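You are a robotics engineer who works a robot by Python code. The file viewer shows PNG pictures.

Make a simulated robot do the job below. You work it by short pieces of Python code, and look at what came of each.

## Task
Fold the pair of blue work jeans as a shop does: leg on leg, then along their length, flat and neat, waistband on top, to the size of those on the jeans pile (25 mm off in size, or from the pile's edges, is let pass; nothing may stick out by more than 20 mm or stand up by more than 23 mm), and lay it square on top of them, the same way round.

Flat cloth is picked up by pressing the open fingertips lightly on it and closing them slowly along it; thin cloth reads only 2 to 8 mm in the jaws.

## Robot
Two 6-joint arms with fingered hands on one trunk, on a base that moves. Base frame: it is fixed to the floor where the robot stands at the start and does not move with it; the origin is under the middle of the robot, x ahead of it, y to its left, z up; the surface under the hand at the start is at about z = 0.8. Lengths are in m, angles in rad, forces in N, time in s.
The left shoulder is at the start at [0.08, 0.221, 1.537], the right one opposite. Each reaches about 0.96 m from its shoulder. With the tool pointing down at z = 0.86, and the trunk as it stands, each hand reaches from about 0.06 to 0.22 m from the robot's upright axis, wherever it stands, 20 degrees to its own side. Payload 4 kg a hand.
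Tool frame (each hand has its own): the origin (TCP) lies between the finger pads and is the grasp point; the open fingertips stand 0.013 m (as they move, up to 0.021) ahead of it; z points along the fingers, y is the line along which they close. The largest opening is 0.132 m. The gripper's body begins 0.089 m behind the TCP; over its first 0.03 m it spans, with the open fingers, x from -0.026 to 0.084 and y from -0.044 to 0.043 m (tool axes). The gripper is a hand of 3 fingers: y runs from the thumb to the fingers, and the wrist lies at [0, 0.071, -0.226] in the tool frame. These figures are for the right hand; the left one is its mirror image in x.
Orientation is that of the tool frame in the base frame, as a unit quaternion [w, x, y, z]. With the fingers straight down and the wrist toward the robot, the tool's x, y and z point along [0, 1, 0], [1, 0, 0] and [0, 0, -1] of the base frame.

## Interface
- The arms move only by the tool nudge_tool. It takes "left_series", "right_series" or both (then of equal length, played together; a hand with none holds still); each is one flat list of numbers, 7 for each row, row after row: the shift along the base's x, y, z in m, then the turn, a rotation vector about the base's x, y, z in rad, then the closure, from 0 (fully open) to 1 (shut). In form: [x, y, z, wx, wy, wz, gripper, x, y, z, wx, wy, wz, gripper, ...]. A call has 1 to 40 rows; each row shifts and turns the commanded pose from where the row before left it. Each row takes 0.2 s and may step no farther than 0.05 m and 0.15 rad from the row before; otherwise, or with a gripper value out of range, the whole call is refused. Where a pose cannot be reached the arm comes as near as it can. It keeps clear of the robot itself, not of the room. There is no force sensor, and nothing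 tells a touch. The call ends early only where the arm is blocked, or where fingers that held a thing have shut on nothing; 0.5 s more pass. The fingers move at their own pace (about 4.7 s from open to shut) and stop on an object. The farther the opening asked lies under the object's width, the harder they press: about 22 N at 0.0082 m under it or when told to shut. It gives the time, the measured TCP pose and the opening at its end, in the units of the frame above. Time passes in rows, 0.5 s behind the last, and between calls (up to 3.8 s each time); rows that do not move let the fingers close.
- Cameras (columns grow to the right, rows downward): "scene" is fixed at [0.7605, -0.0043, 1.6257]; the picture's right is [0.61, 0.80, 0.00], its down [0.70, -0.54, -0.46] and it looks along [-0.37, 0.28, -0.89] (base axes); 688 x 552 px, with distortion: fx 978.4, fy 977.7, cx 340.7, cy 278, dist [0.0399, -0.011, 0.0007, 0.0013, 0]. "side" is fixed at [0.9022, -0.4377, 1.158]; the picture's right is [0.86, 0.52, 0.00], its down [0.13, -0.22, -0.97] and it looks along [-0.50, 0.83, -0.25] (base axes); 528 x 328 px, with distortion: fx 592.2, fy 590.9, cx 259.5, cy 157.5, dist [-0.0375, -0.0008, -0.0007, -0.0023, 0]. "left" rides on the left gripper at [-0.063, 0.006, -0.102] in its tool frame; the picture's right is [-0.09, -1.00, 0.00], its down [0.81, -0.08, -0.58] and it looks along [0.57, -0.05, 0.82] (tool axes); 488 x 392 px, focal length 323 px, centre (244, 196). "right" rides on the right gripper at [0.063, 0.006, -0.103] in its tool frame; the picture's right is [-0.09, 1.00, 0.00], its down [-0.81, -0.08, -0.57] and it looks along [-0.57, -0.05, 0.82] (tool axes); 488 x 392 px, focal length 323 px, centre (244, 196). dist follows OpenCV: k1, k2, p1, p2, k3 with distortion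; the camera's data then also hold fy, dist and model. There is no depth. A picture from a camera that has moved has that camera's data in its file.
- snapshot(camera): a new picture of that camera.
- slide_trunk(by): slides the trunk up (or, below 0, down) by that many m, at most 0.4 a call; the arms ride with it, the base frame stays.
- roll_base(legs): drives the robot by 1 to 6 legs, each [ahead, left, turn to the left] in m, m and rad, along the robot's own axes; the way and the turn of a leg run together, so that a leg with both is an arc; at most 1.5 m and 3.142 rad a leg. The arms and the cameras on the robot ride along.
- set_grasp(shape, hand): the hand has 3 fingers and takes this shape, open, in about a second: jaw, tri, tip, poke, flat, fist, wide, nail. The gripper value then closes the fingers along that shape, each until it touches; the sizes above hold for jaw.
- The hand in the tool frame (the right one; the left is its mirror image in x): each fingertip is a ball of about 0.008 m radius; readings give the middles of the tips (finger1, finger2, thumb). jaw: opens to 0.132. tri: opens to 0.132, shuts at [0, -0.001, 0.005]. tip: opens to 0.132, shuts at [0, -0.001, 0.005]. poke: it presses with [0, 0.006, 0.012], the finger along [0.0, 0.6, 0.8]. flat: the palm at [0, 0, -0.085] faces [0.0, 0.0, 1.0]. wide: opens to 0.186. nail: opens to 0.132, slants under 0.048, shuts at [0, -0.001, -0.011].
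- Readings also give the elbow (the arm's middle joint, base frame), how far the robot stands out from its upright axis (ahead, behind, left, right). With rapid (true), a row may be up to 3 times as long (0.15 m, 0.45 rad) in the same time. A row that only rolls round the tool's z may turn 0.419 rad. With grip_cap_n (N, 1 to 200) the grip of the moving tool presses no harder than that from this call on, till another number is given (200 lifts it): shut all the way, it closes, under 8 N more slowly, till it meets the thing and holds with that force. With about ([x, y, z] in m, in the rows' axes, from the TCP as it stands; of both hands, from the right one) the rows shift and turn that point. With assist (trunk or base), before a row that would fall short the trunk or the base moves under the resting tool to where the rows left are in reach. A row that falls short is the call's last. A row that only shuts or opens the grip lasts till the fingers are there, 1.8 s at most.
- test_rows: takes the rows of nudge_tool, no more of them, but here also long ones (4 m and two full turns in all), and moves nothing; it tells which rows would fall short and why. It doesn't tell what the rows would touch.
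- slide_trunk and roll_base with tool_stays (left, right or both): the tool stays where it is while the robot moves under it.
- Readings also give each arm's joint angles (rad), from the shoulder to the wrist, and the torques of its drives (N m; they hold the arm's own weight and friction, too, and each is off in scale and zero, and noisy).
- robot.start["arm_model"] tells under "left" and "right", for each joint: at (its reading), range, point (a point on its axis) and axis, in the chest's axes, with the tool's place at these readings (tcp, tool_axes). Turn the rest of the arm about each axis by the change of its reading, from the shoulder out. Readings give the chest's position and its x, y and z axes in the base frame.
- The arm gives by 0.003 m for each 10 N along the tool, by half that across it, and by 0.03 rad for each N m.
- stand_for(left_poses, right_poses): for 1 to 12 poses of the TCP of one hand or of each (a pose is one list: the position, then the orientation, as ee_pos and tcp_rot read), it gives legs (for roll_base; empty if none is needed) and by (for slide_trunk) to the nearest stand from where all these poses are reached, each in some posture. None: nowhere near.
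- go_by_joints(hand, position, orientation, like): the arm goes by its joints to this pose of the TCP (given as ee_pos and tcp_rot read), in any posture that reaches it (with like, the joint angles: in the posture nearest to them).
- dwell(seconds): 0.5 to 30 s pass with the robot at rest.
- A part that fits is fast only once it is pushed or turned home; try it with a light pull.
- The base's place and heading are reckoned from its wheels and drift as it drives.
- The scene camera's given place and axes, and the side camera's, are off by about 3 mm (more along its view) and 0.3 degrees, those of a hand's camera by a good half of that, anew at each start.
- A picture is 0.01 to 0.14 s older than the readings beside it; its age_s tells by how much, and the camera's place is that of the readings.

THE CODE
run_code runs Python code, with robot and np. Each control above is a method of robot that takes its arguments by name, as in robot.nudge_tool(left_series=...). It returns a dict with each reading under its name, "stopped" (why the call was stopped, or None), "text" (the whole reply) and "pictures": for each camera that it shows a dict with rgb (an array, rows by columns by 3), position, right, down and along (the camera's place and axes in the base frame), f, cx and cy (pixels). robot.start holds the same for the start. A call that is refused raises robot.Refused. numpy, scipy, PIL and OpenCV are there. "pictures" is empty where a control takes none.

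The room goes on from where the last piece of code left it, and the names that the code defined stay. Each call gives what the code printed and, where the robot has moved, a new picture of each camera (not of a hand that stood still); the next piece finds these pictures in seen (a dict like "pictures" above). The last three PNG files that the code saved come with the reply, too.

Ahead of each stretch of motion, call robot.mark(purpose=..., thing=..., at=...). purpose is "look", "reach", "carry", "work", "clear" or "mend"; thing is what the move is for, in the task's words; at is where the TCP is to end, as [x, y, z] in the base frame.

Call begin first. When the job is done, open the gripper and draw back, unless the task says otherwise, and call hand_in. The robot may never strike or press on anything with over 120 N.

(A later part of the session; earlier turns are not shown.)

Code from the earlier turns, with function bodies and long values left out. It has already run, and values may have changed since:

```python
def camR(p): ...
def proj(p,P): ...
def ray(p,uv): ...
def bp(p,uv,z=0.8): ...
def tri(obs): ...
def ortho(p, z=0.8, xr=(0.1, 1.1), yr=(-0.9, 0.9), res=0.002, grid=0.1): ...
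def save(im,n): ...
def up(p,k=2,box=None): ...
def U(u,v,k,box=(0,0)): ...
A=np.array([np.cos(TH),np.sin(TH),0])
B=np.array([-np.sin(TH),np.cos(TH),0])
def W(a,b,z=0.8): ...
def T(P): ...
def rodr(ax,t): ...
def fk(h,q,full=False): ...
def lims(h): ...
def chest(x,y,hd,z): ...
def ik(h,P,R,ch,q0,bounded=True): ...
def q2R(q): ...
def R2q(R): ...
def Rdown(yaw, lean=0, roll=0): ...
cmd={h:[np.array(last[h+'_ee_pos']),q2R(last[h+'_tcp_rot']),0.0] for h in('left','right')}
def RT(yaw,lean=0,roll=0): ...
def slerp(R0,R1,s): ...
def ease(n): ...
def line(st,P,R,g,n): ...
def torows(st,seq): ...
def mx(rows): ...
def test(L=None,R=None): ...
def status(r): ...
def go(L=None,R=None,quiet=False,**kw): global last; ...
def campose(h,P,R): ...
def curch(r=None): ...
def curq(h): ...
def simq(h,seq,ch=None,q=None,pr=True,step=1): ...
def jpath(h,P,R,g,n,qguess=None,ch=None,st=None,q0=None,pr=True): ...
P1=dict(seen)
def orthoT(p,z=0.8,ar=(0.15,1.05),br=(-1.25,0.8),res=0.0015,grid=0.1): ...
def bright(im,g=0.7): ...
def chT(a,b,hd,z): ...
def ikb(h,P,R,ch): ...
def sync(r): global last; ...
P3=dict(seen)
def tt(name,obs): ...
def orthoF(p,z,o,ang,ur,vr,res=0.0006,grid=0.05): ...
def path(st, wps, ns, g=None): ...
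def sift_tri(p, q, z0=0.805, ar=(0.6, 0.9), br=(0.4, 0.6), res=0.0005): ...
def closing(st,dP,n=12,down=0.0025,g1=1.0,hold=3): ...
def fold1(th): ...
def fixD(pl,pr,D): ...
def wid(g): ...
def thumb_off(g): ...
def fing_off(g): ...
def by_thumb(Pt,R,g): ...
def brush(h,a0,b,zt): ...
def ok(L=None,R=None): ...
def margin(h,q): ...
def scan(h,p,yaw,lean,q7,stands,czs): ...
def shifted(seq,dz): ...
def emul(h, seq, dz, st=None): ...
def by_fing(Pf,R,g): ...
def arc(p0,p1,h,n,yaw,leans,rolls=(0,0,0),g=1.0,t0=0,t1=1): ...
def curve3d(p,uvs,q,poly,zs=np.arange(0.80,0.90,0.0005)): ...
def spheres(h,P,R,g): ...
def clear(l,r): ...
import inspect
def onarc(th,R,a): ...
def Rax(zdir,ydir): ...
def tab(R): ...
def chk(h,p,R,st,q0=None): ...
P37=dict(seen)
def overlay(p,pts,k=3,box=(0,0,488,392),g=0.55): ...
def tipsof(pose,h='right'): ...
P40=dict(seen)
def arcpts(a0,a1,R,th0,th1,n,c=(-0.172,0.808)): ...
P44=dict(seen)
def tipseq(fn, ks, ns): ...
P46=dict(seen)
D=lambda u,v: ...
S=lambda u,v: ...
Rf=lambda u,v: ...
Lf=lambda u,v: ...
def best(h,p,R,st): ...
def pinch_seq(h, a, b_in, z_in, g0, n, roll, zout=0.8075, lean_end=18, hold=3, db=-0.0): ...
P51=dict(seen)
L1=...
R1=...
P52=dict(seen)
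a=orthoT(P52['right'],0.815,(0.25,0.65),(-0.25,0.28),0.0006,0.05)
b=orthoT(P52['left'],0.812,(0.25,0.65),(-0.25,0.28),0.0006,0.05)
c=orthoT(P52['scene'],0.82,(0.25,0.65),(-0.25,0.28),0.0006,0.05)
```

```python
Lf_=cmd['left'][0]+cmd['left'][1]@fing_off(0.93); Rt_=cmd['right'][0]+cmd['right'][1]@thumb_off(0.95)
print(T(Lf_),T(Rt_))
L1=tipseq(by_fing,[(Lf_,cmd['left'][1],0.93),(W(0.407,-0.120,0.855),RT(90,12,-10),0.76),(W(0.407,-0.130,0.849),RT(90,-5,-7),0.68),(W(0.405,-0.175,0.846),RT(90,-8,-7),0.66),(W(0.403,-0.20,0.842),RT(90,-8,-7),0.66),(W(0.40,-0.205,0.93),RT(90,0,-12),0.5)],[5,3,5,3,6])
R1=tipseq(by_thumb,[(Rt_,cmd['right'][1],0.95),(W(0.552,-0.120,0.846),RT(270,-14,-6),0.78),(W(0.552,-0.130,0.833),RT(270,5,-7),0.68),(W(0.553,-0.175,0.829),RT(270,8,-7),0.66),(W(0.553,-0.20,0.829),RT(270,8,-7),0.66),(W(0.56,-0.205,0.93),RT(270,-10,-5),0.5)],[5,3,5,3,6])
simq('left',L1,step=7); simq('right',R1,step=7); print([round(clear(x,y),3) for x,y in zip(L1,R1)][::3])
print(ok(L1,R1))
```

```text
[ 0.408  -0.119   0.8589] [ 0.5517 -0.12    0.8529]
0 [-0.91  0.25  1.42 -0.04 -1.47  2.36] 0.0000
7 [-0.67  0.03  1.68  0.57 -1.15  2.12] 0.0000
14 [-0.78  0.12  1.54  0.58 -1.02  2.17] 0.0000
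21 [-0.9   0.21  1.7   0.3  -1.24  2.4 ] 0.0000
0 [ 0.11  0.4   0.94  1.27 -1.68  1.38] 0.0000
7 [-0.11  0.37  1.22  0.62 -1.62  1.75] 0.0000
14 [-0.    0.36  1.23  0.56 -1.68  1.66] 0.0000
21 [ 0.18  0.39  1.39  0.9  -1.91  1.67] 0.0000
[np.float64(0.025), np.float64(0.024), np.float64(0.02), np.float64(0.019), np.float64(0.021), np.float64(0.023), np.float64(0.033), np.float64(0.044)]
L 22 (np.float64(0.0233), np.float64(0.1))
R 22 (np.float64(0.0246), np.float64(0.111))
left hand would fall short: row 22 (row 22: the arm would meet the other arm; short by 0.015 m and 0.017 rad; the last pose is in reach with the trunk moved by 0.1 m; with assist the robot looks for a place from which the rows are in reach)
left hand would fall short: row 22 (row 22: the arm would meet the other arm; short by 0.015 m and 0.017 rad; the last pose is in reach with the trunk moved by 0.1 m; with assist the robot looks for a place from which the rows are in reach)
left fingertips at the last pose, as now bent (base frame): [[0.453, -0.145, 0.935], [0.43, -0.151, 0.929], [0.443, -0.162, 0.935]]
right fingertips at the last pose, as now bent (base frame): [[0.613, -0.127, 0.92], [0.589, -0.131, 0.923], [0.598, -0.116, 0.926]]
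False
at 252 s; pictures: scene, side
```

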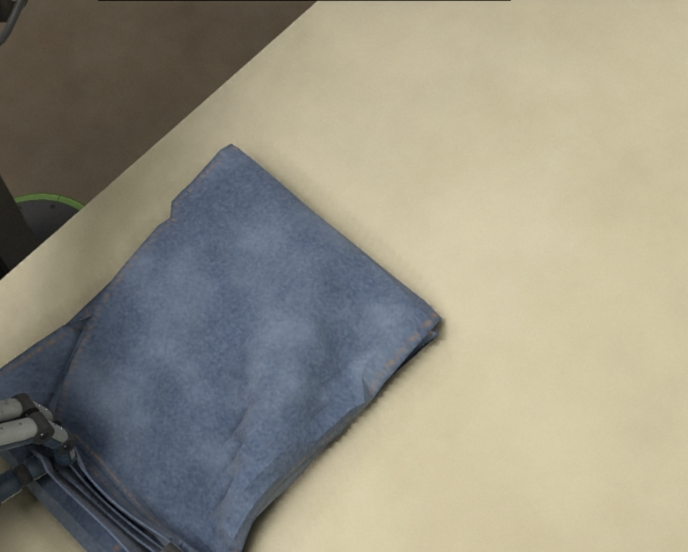

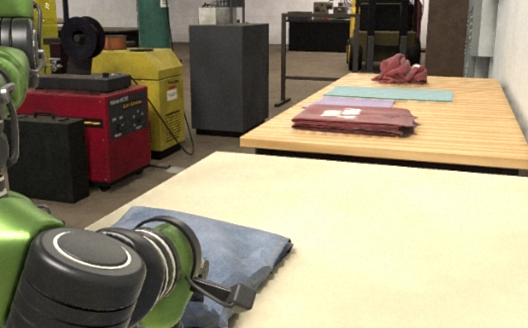

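```python
L1=tipseq(by_fing,[(Lf_,cmd['left'][1],0.93),(W(0.407,-0.120,0.855),RT(90,12,-10),0.76),(W(0.407,-0.130,0.849),RT(90,-5,-7),0.68),(W(0.405,-0.175,0.846),RT(90,-8,-7),0.66),(W(0.403,-0.198,0.842),RT(90,-8,-7),0.66),(W(0.41,-0.175,0.925),RT(90,-4,-8),0.5)],[5,3,5,3,6])
R1=tipseq(by_thumb,[(Rt_,cmd['right'][1],0.95),(W(0.552,-0.120,0.846),RT(270,-14,-6),0.78),(W(0.552,-0.130,0.833),RT(270,5,-7),0.68),(W(0.553,-0.175,0.829),RT(270,8,-7),0.66),(W(0.553,-0.20,0.829),RT(270,8,-7),0.66),(W(0.575,-0.205,0.925),RT(270,-18,-3),0.5)],[5,3,5,3,6])
if ok(L1,R1):
    robot.mark(purpose='work',thing='waistband of the jeans',at=list(R1[-7][0]))
    r=go(L1,R1)
```

```text
L 22 (np.float64(0.0239), np.float64(0.1))
R 22 (np.float64(0.0227), np.float64(0.111))
every row is in reach
t 257.3 stopped None base [-0.0007, -0.044, 0.211] chest [0.0045, -0.0416, 1.4393]
left abz [ 0.409  -0.2172  0.9322] err [-0.0003 -0.0017 -0.0006] rot [ 0.001 -0.004 -0.002] w 0.0652 q [-0.798, 0.159, 0.0, 1.744, 0.442, -1.255, 2.323] 
   tq [-0.37, 11.39, -0.14, 6.54, 0.16, 0.38, -0.17] tips [[-0.011, 0.0413, 0.0058], [0.0121, 0.0409, 0.0051], [0.0008, -0.0423, 0.0042]]
right abz [ 0.5749 -0.2462  0.9161] err [-0.0003 -0.0001  0.0003] rot [ 0.003 -0.001  0.002] w 0.0655 q [0.229, 0.405, 0.0, 1.278, 1.021, -1.868, 1.573] 
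   tq [0.24, 22.29, -0.09, 7.22, 0.42, -0.03, -0.15] tips [[0.012, 0.0405, 0.0054], [-0.0124, 0.041, 0.0048], [-0.0002, -0.0417, 0.0045]]
at 257 s; pictures: scene, right, left, side
```

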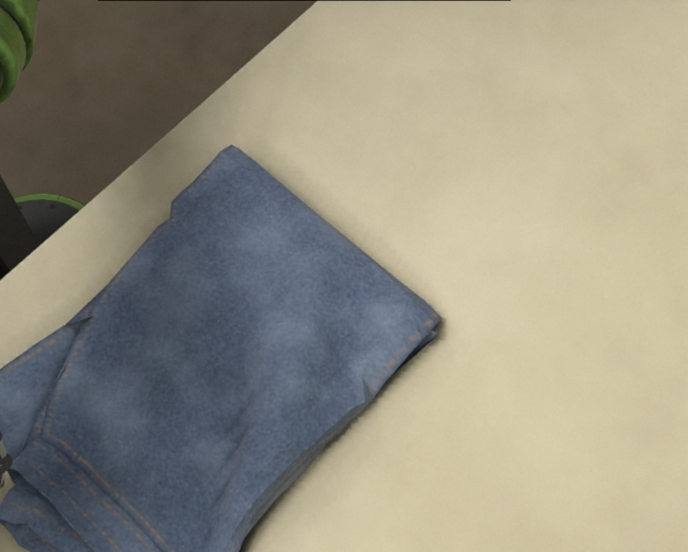

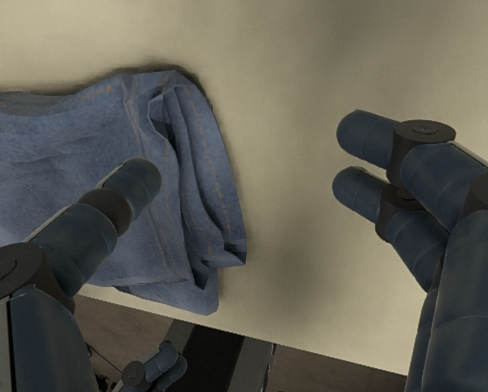

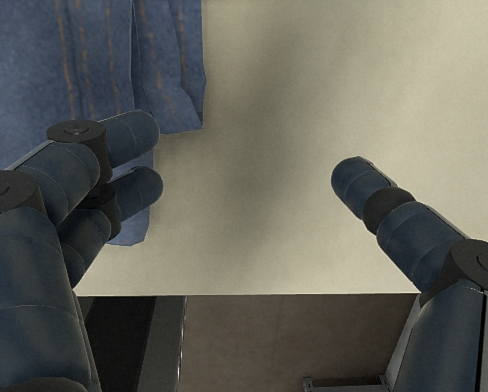

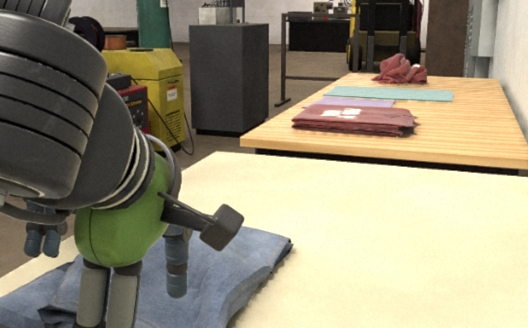

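```python
P53=dict(seen)
a=orthoT(P53['right'],0.825,(0.25,0.65),(-0.25,0.28),0.0006,0.05); b=orthoT(P53['left'],0.825,(0.25,0.65),(-0.25,0.28),0.0006,0.05); c=orthoT(P53['scene'],0.825,(0.25,0.65),(-0.25,0.28),0.0006,0.05)
save(bright(np.vstack([np.hstack([a,b]),np.hstack([c,c*0])]),0.6),'o.png')
save(bright(np.hstack([up(P53['right'],4,(60,50,280,330)),up(P53['left'],4,(20,0,240,280))]),0.55),'h.png')
save(bright(up(P53['scene'],5,(0,380,260,552))),'s.png')
```

```text
at 257 s; pictures: o.png, h.png, s.png
```

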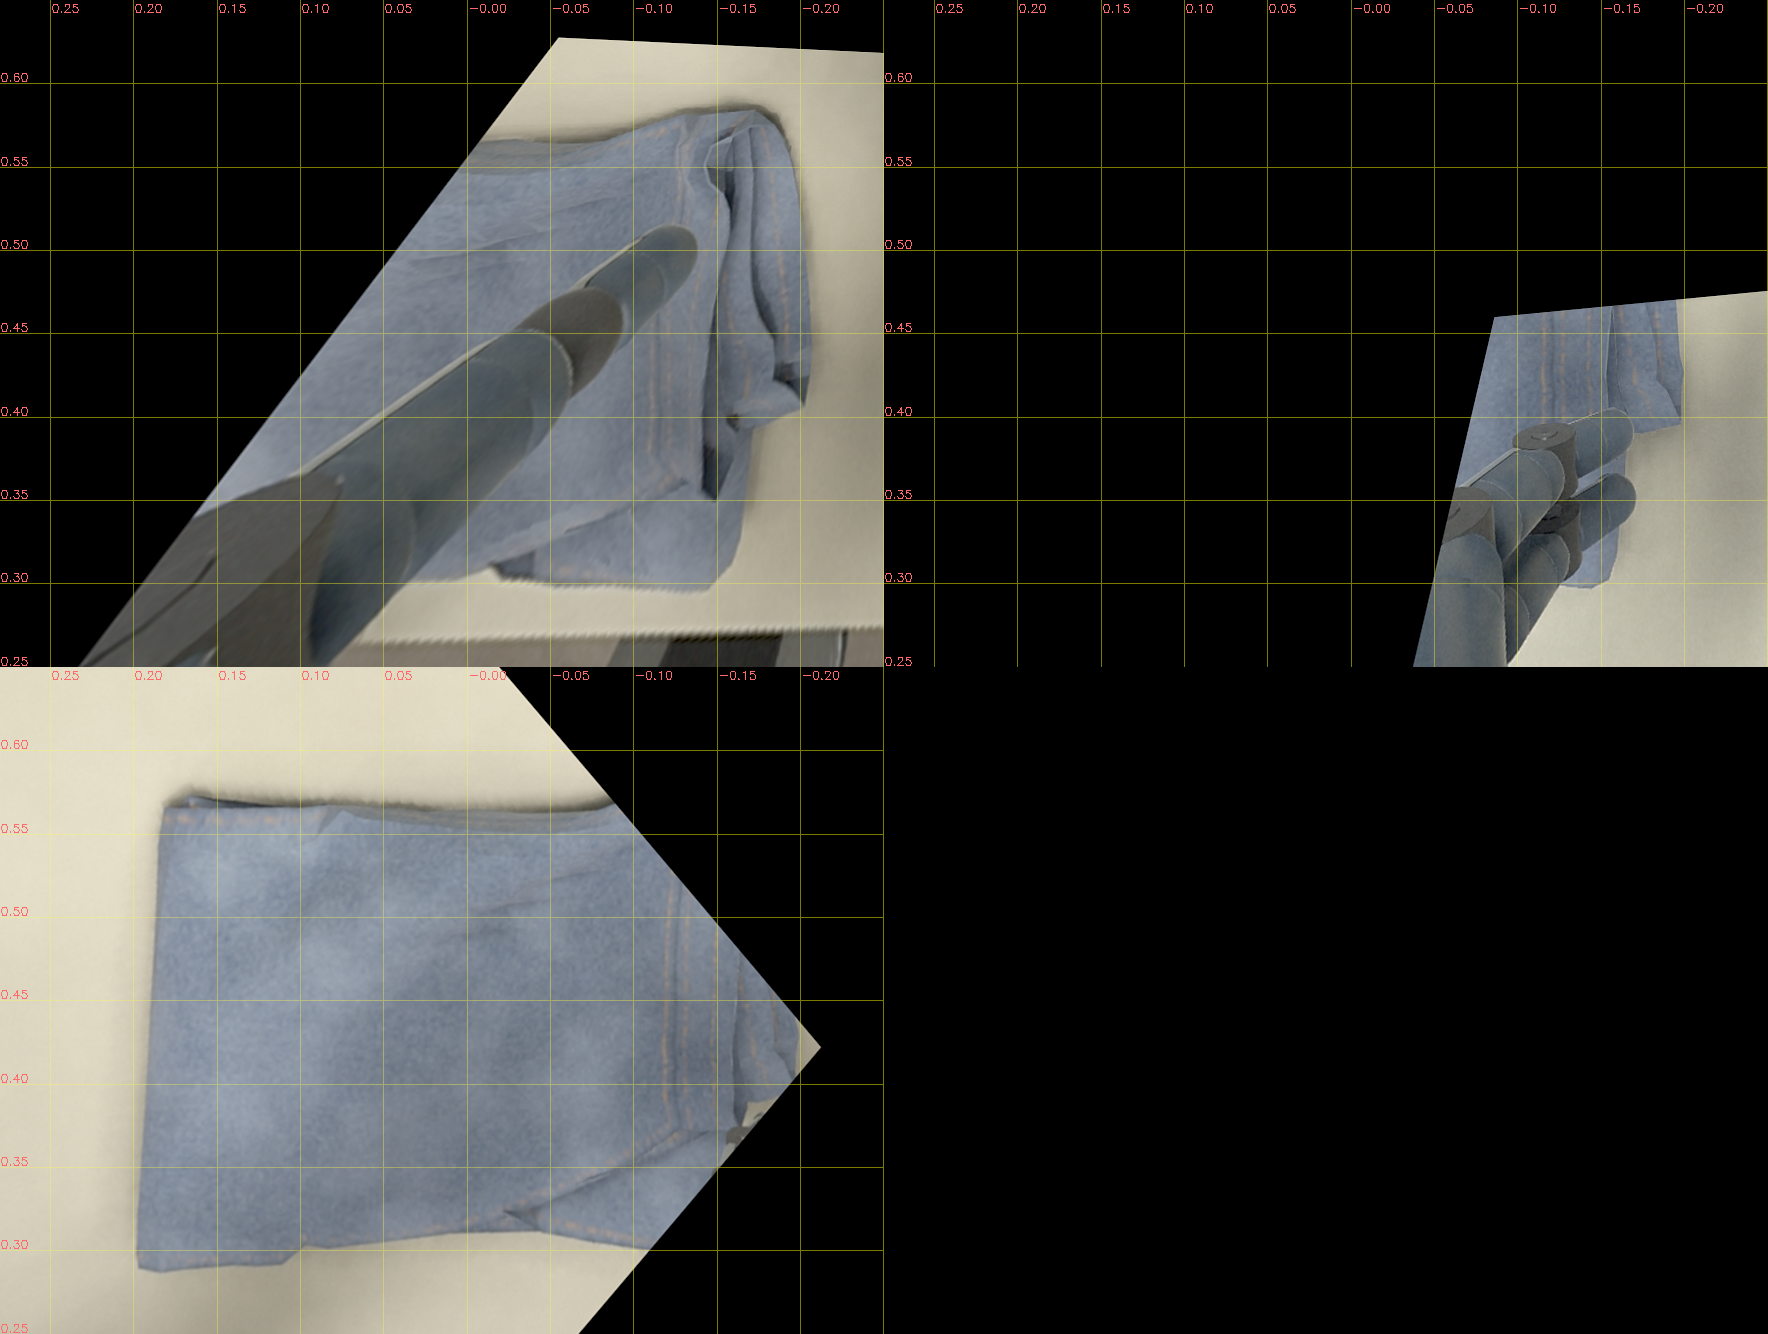

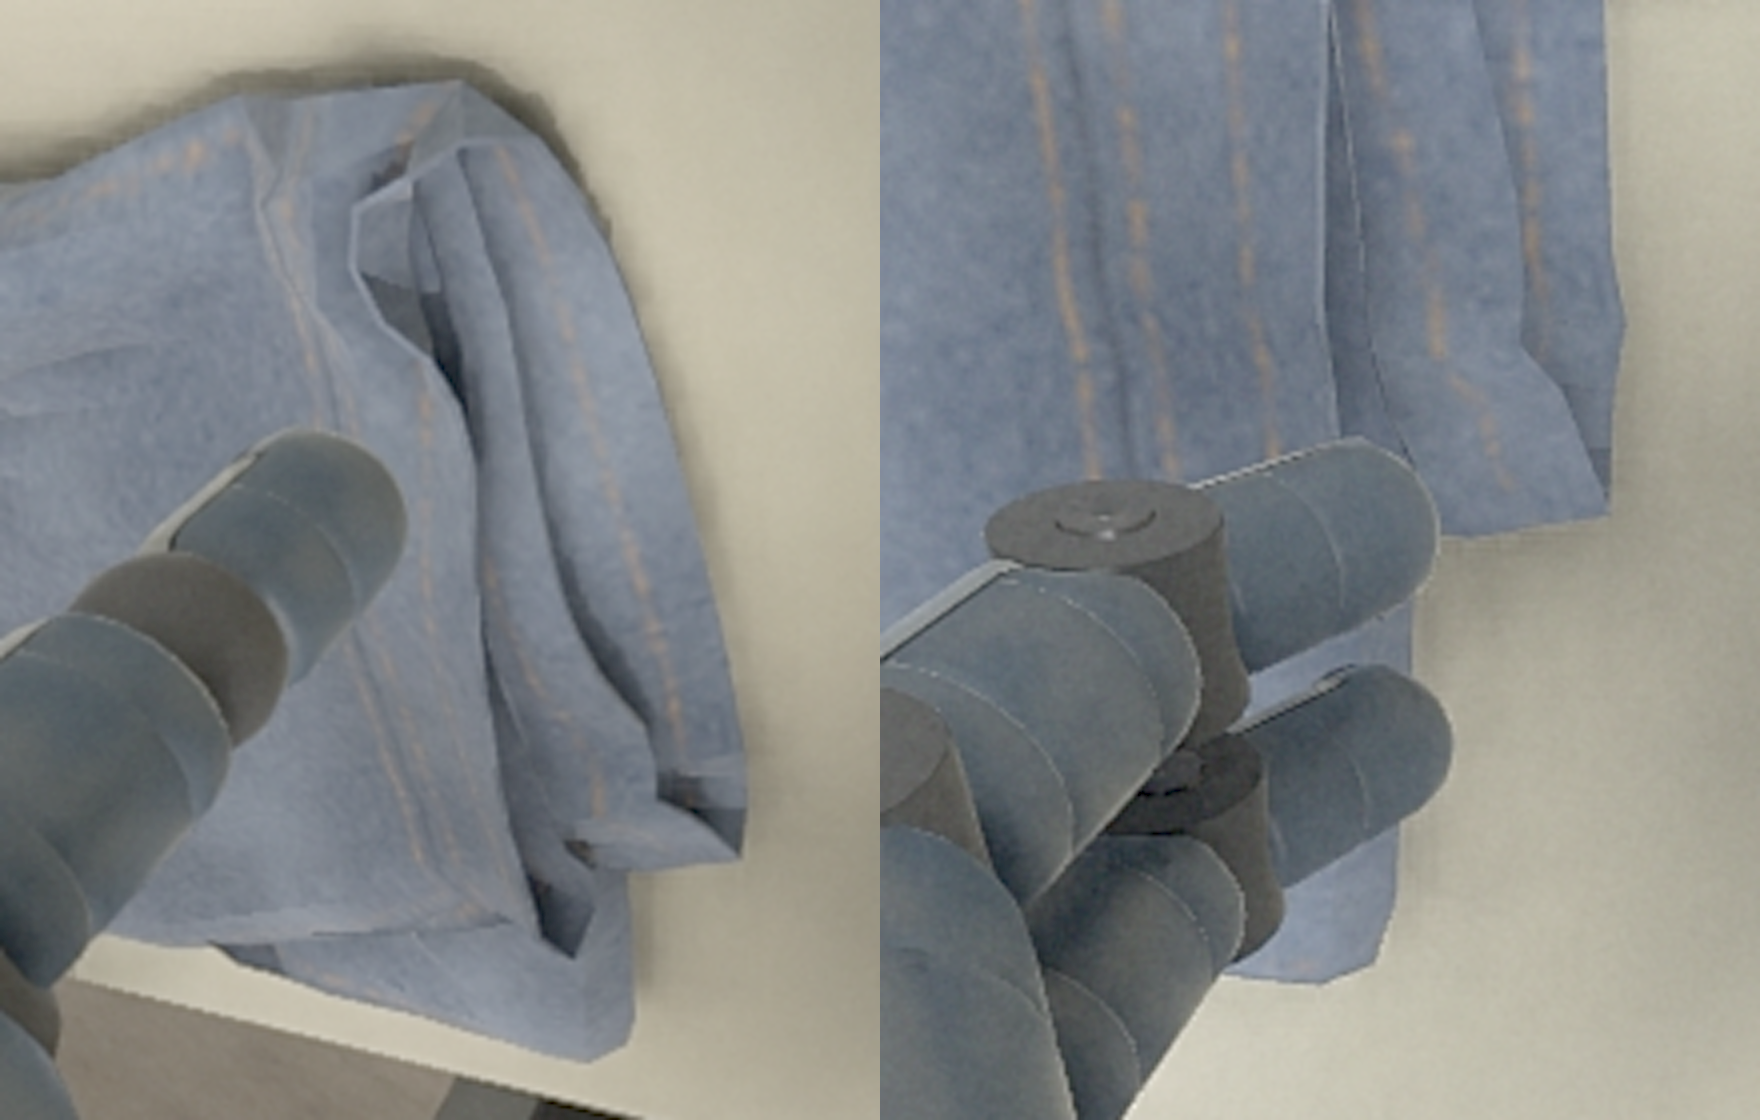

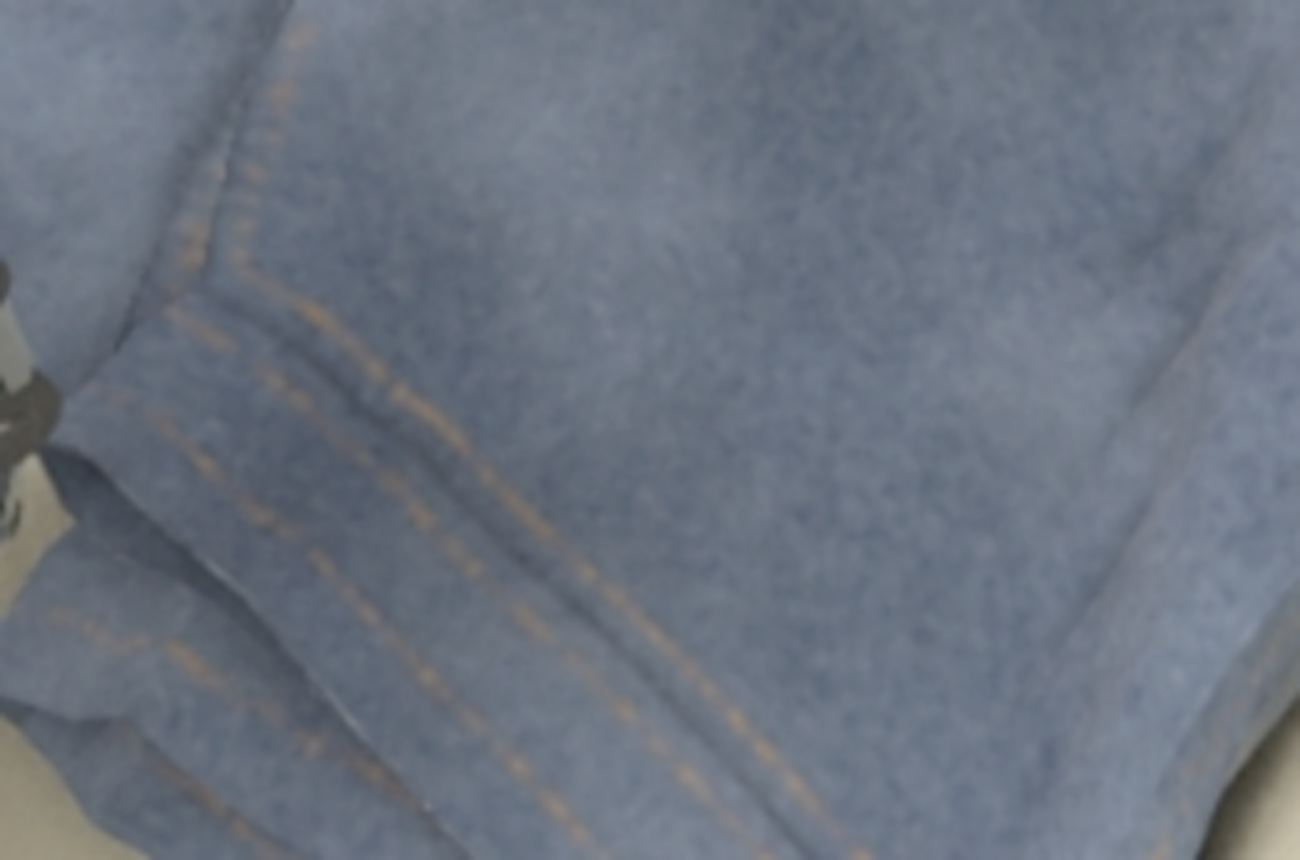

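```python
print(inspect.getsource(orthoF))
ims=[]
for P in (P1,P3):
    p=P['right']; print(T(np.array(p['position'])))
    ims.append(bright(orthoF(p,0.848,(0.562,-0.953),8,(-0.06,0.44),(-0.06,0.36)),0.65))
save(np.hstack(ims),'o.png'); save(bright(np.hstack([up(P1['right'],2),up(P3['right'],2)]),0.65),'h.png')
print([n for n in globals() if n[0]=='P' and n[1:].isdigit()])
```

```text
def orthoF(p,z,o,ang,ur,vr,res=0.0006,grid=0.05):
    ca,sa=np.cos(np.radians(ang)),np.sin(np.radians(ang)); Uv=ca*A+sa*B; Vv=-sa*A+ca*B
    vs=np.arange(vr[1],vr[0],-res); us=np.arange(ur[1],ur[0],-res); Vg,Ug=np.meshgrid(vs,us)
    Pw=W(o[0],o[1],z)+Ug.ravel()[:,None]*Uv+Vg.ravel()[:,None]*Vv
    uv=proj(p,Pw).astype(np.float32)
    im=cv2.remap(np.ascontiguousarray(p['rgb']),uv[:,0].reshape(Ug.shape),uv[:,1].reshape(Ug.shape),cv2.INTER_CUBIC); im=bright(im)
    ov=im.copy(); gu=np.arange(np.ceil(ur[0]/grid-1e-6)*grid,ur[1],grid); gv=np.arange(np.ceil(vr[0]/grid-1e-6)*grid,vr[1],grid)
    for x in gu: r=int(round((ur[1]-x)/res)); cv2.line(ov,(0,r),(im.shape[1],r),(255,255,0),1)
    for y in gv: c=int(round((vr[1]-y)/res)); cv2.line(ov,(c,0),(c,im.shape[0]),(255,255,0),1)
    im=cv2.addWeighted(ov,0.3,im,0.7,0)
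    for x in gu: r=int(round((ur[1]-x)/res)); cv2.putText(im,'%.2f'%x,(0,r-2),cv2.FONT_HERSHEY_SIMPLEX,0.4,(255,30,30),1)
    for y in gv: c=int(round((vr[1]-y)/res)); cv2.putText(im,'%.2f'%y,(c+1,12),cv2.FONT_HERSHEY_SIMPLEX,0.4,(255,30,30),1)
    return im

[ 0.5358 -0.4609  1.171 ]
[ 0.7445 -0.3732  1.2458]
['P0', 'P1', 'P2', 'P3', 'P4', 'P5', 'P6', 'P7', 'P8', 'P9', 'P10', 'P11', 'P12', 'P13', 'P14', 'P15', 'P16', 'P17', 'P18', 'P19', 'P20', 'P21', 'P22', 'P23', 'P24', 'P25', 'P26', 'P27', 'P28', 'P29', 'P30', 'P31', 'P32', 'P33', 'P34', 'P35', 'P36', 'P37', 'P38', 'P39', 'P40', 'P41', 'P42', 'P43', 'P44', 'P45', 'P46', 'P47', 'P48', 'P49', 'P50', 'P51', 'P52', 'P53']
at 257 s; pictures: o.png, h.png
```

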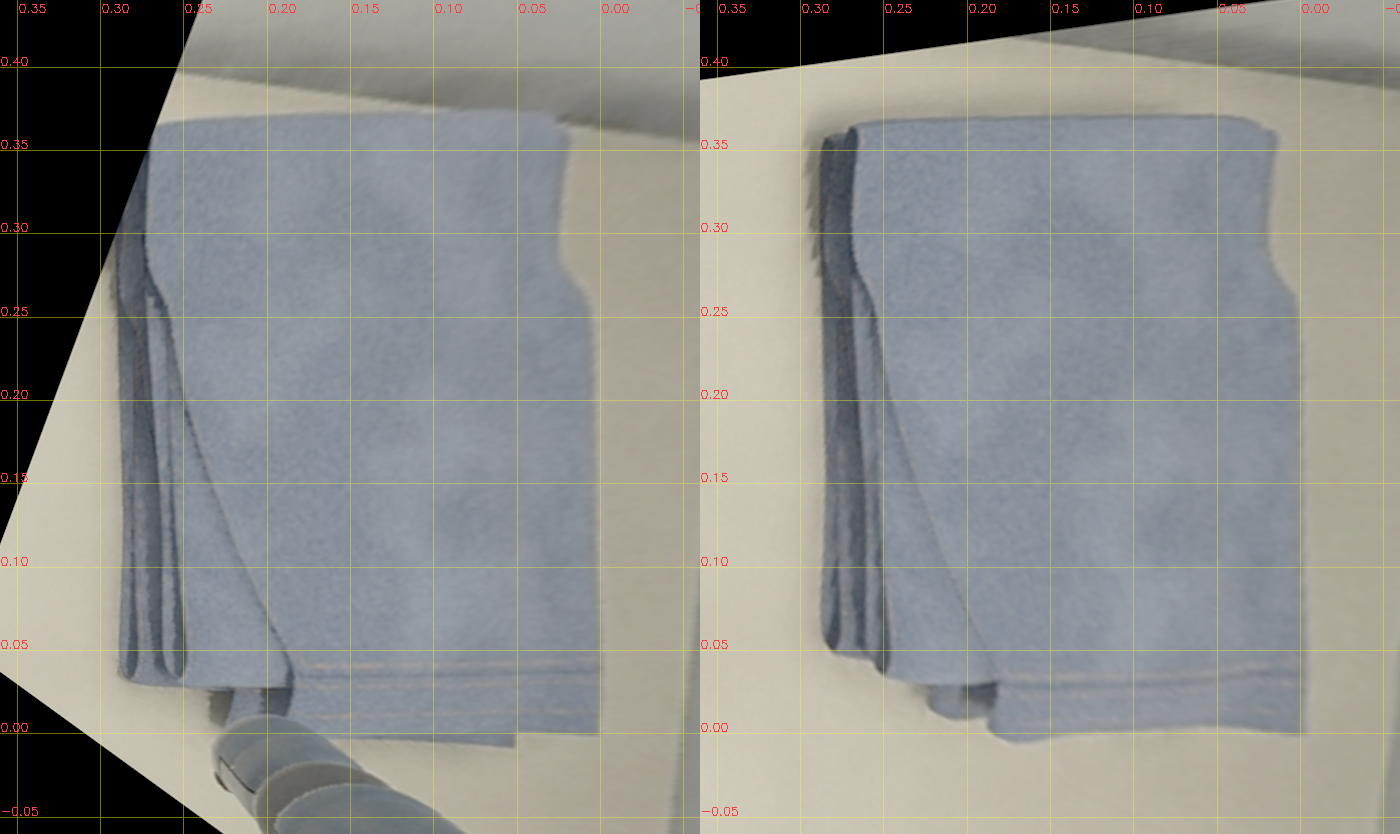

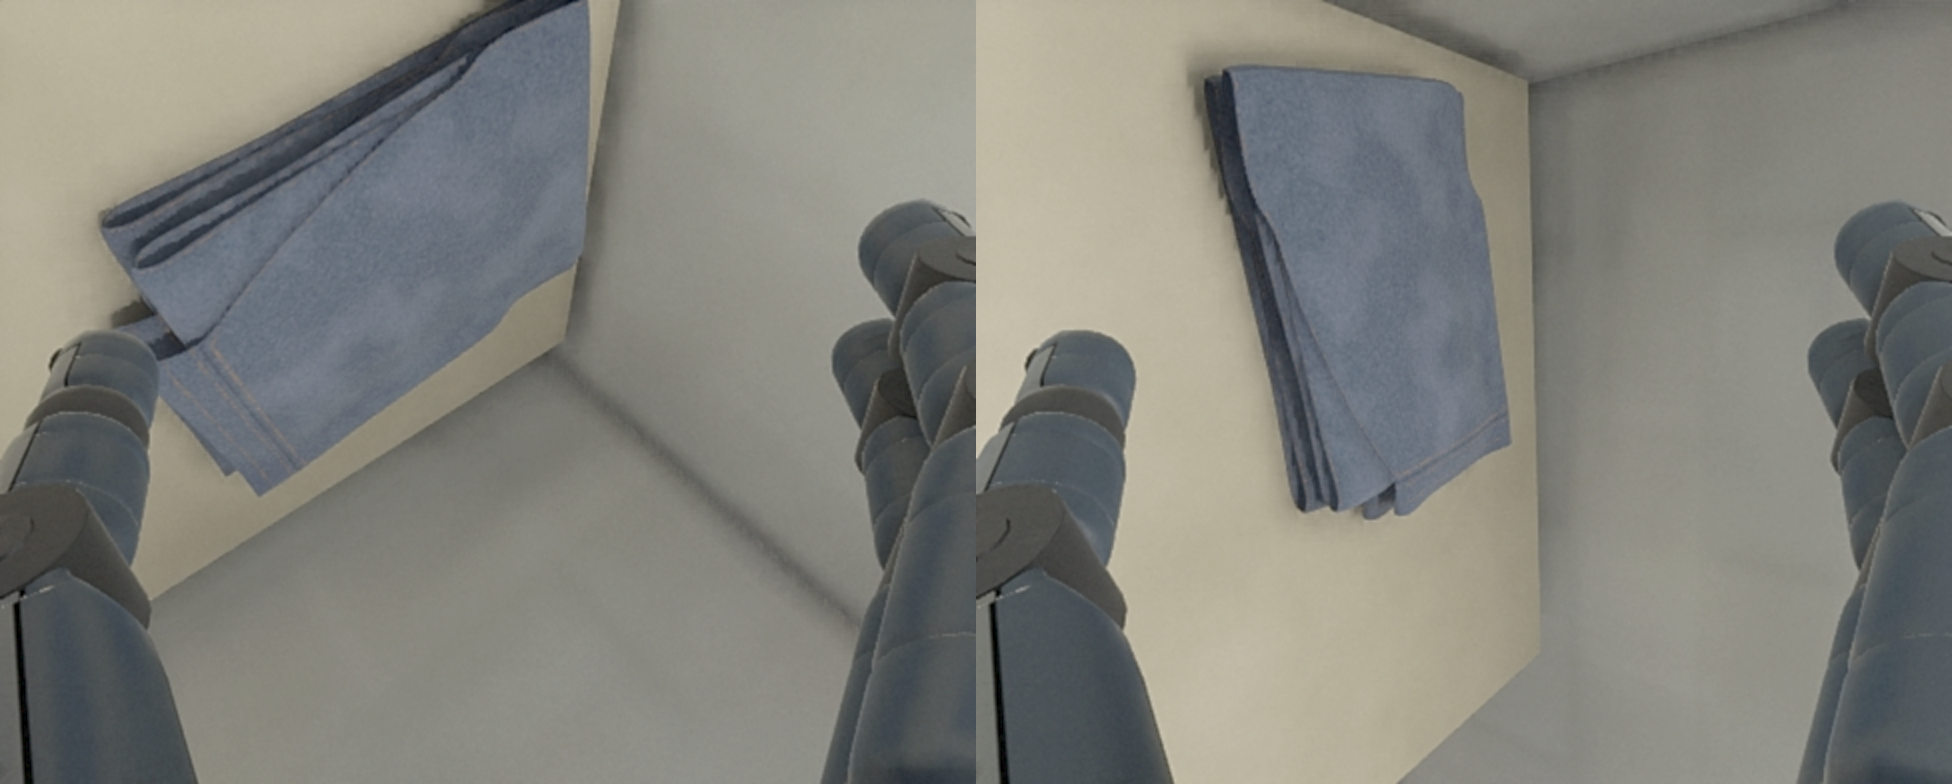

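```python
p1,p3=P1['right'],P3['right']
H=lambda u,v:U(u,v,2); H3=lambda u,v:U(u-976,v,2)
tt('table far right corner',[(p1,H(563,342)),(p3,H3(1528,82))])
for uv in [(590,130),(578,260),(563,342),(400,450),(150,602)]: print('p1 edge',T(bp(p1,[H(*uv)],0.8)[0]))
for uv in [(1325,2),(1528,82),(1540,650),(1400,780)]: print('p3 edge',T(bp(p3,[H3(*uv)],0.8)[0]))
# wall-wall corner line: intersect planes
def vplane(p,uvs):
    rs=[ray(p,uv)[0] for uv in uvs]; o=np.array(p['position']); return T(o)[:2],[np.degrees(np.arctan2(r@B,r@A)) for r in rs]
print(vplane(p1,[H(580,375),H(700,490),H(850,620)]),vplane(p3,[H3(1560,72),H3(1700,35),H3(1830,2)]))
save(bright(np.hstack([up(P37['left'],2),up(P40['left'],2)]),0.6),'h.png')
save(bright(np.hstack([up(P44['right'],2),up(P46['right'],2)]),0.5),'r.png')
```

```text
table far right corner [ 0.973  -1.0727  0.8049] [[0.2, 0.3], [-0.4, -0.0]]
p1 edge [ 0.9654 -0.7807  0.8   ]
p1 edge [ 0.9799 -0.943   0.8   ]
p1 edge [ 0.9779 -1.079   0.8   ]
p1 edge [ 0.7228 -1.0927  0.8   ]
p1 edge [ 0.433  -1.0862  0.8   ]
p3 edge [ 0.976  -0.7688  0.8   ]
p3 edge [ 0.9759 -1.0821  0.8   ]
p3 edge [ 0.2251 -1.085   0.8   ]
p3 edge [ 0.2186 -0.7991  0.8   ]
(array([ 0.5358, -0.4609]), [np.float64(-55.73910970915366), np.float64(-56.331852734841405), np.float64(-56.14971544280672)]) (array([ 0.7445, -0.3732]), [np.float64(-71.78188657064625), np.float64(-71.71694372396698), np.float64(-71.75341347200548)])
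at 257 s; pictures: h.png, r.png
```

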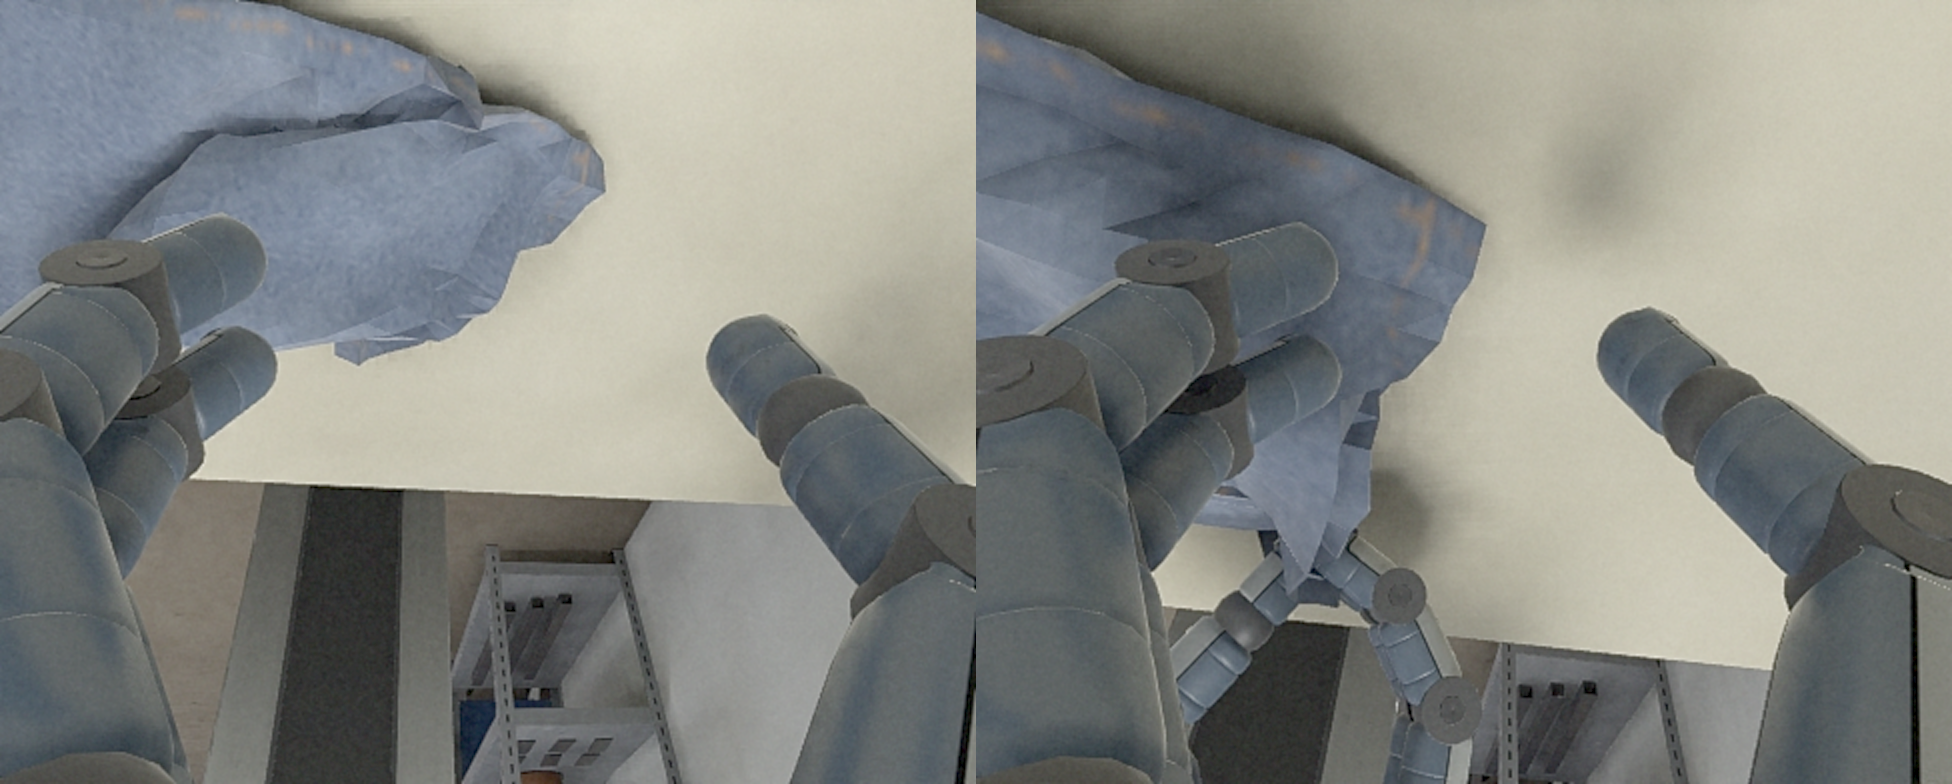

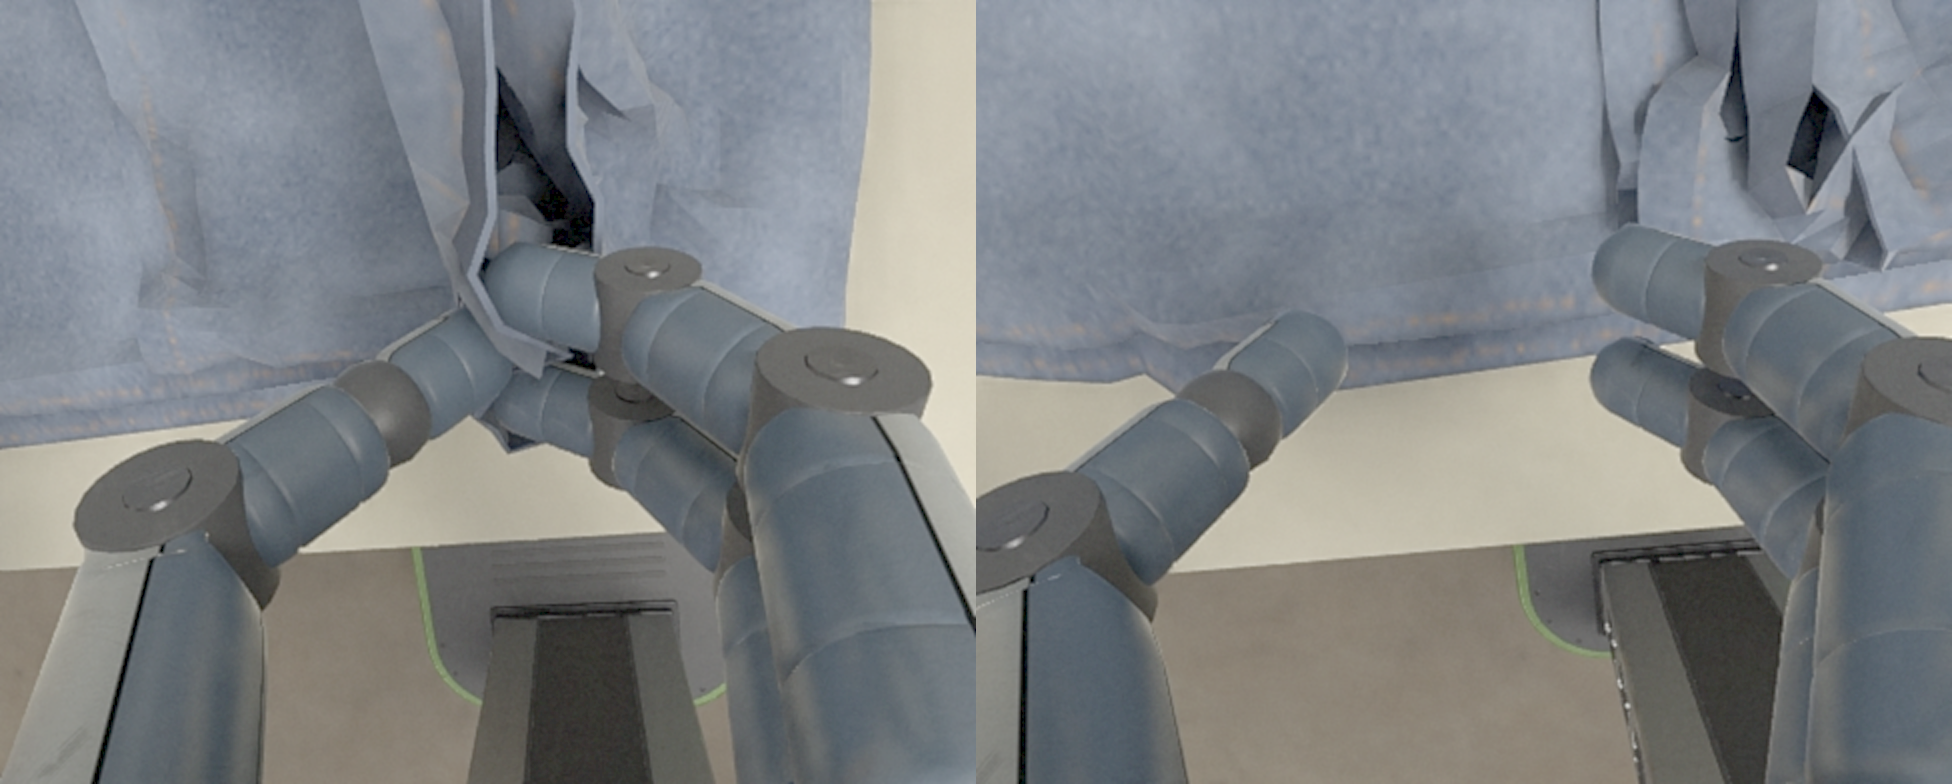

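```python
for uv in [(652,502),(622,550),(492,548)]: print('floor',T(bp(P37['left'],[H(*uv)],0.0)[0]))
for z in (0.2,0.3): print('base trim',[T(bp(P44['right'],[H(*uv)],z)[0]).round(3) for uv in [(415,550),(480,705),(495,610),(675,605)]])
def UV(u,v,z): 
    c,s=np.cos(np.radians(8)),np.sin(np.radians(8)); return W(0.562+c*u-s*v,-0.953+s*u+c*v,z)
def bestq(h,P,R,st,q0s):
    out=[]
    for q0 in q0s:
        q,e=ik(h,P,R,chT(*st),np.array(q0,float)); out.append((round(e,4),q.round(2)))
    return min(out,key=lambda x:x[0])
qL=[[-0.3,0.2,1.5,-1.5,-1.3,-0.5],[-0.3,0.2,1.5,-0.5,-1,-2]]; qR=[[-0.3,0.2,1.5,1.5,-1.0,1.0],[-0.3,0.2,1.5,0.5,-1,2.3]]
for st in [(0.01,-0.52,35,1.44),(0.0,-0.50,25,1.44),(0.01,-0.55,35,1.38)]:
    print(st)
    for nm,z,b,ln in [('pick',0.83,-0.135,-42),('hang',1.22,-0.16,-20)]:
        print('  ',nm,'L',*bestq('left',W(0.402,b,z),RT(264,ln,0),st,qL),' R',*bestq('right',W(0.55,b,z),RT(276,ln,0),st,qR))
for st in [(0.05,-0.70,0,1.44),(0.05,-0.70,0,1.36),(0.05,-0.66,-5,1.40)]:
    print(st)
    for nm,u,z,ln in [('touch',0.345,1.19,-22),('mid',0.2,1.05,-22),('down',0.06,0.88,-42)]:
        print('  ',nm,'L',*bestq('left',UV(u,0.17,z),RT(182,ln,0),st,qL),' R',*bestq('right',UV(u,0.022,z),RT(194,ln,0),st,qR))
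```

```text
floor [-0.8682 -1.1678  0.    ]
floor [-1.1324 -1.1647  0.    ]
floor [-1.147  -0.7422  0.    ]
base trim [array([-0.085,  0.215,  0.2  ]), array([-0.365,  0.145,  0.2  ]), array([-0.193,  0.101,  0.2  ]), array([-0.194, -0.173,  0.2  ])]
base trim [array([-0.035,  0.183,  0.3  ]), array([-0.284,  0.121,  0.3  ]), array([-0.131,  0.082,  0.3  ]), array([-0.132, -0.161,  0.3  ])]
(0.01, -0.52, 35, 1.44)
   pick L 0.0 [-0.72  0.2   1.09 -1.43 -1.53 -1.29]  R 0.0 [-0.1   0.39  0.81  1.66 -0.95  1.22]
   hang L 0.0 [-0.63  0.53  2.05 -1.21 -1.97 -2.53]  R 0.0 [-0.16  0.65  1.8   0.75 -1.62  2.62]
(0.0, -0.5, 25, 1.44)
   pick L 0.0 [-0.62  0.12  1.19 -1.41 -1.61 -1.31]  R 0.0 [-0.25  0.59  0.47  1.74 -1.    1.06]
   hang L 0.0027 [-0.53  0.48  2.15 -1.29 -2.01 -2.57]  R 0.0 [-0.31  0.72  1.66  0.77 -1.58  2.56]
(0.01, -0.55, 35, 1.38)
   pick L 0.0 [-0.65  0.14  1.35 -1.43 -1.49 -1.5 ]  R 0.0 [-0.15  0.38  1.02  1.53 -0.91  1.46]
   hang L 0.0 [-0.56  0.67  2.05 -1.21 -1.99 -2.69]  R 0.0 [-0.2   0.81  1.72  0.72 -1.66  2.69]
(0.05, -0.7, 0, 1.44)
   touch L 0.0 [-0.41  0.96  1.07 -0.46 -1.04 -2.67]  R 0.0 [-0.    0.87  1.25  0.24 -1.06  2.91]
   mid L 0.0 [-0.56  0.48  1.51 -0.59 -1.08 -2.53]  R 0.0 [ 0.04  0.34  1.73  0.29 -1.03  2.85]
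   down L 0.0 [-0.86  0.07  1.41 -1.46 -0.89 -1.57]  R 0.0 [ 0.17 -0.22  1.71  1.41 -0.42  1.69]
(0.05, -0.7, 0, 1.36)
   touch L 0.0 [-0.41  1.07  1.09 -0.43 -1.16 -2.74]  R 0.0 [-0.    0.99  1.27  0.23 -1.19  2.94]
   mid L 0.0 [-0.56  0.57  1.62 -0.54 -1.24 -2.64]  R 0.0 [ 0.04  0.44  1.84  0.26 -1.23  2.92]
   down L 0.0 [-0.86  0.05  1.67 -1.28 -0.94 -1.86]  R 0.0 [ 0.17 -0.24  1.96  0.97 -0.51  2.17]
(0.05, -0.66, -5, 1.4)
   touch L 0.0 [-0.38  1.    1.11 -0.49 -1.13 -2.66]  R 0.0 [-0.04  0.98  1.14  0.29 -1.08  2.86]
   mid L 0.0 [-0.54  0.52  1.56 -0.62 -1.19 -2.53]  R 0.0 [ 0.02  0.44  1.71  0.34 -1.12  2.82]
   down L 0.0 [-0.86  0.09  1.5  -1.39 -0.99 -1.69]  R 0.0 [ 0.18 -0.17  1.78  1.22 -0.54  1.89]
at 257 s; pictures: none, as the robot has not moved
```

```python
Ld=RT(90,10,-3); gd=0.62
st=cmd['left']; f0=st[0]+st[1]@fing_off(st[2])
L1=tipseq(by_fing,[(f0,st[1],st[2]),(W(0.425,-0.085,0.885),RT(90,-6,-4),gd),(W(0.428,-0.072,0.8335),RT(90,-14,-2),gd)],[6,5])
Ld=RT(90,-14,-2)
L2=tipseq(by_fing,[(W(0.428,-0.072,0.8335),Ld,gd),(W(0.428,-0.096,0.8335),Ld,gd)],[6])
L3=tipseq(by_fing,[(W(0.428,-0.096,0.8335),Ld,gd),(W(0.428,-0.097,0.86),Ld,gd),(W(0.44,-0.115,0.93),RT(90,0,-2),0.45)],[3,4])
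print(T(L2[-1][0]+Ld@thumb_off(gd)),[round(clear(x,cmd['right']),3) for x in L1+L2+L3][::3])
if ok(L1+L2+L3):
    robot.mark(purpose='work',thing='waistband of the jeans',at=list(L2[-1][0]))
    r=go(L1+L2+L3); Rsnap=robot.snapshot(camera='right')['pictures']['right']; save(bright(up(Rsnap,4,(0,50,280,330)),0.55),'r.png')
```

```text
[ 0.428  -0.1608  0.8507] [np.float64(0.085), np.float64(0.092), np.float64(0.097), np.float64(0.106), np.float64(0.104), np.float64(0.095), np.float64(0.09), np.float64(0.075)]
L 24 (np.float64(0.0233), np.float64(0.061))
every row is in reach
t 262.6 stopped None base [-0.0007, -0.044, 0.211] chest [0.0048, -0.0417, 1.4393]
left abz [ 0.4391 -0.161   0.9352] err [-0.0008 -0.0018  0.0002] rot [-0.004 -0.002 -0.002] w 0.0706 q [-0.644, 0.201, 0.0, 1.723, 0.527, -1.447, 2.265] 
   tq [-0.61, 12.38, 0.05, 6.41, 0.27, 0.14, -0.16] tips [[-0.0121, 0.0441, 0.0046], [0.0124, 0.0437, 0.0055], [-0.0002, -0.0453, 0.0043]]
right abz [ 0.5747 -0.2457  0.9161] err [-0.0006  0.0005  0.0003] rot [ 0.003 -0.001  0.002] w 0.0655 q [0.229, 0.403, 0.0, 1.281, 1.021, -1.868, 1.574] 
   tq [0.92, 21.79, -0.11, 7.32, 0.49, -0.09, -0.03] tips [[0.012, 0.0405, 0.0054], [-0.0124, 0.041, 0.0048], [-0.0002, -0.0417, 0.0045]]
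at 263 s; pictures: scene, left, side, r.png
```

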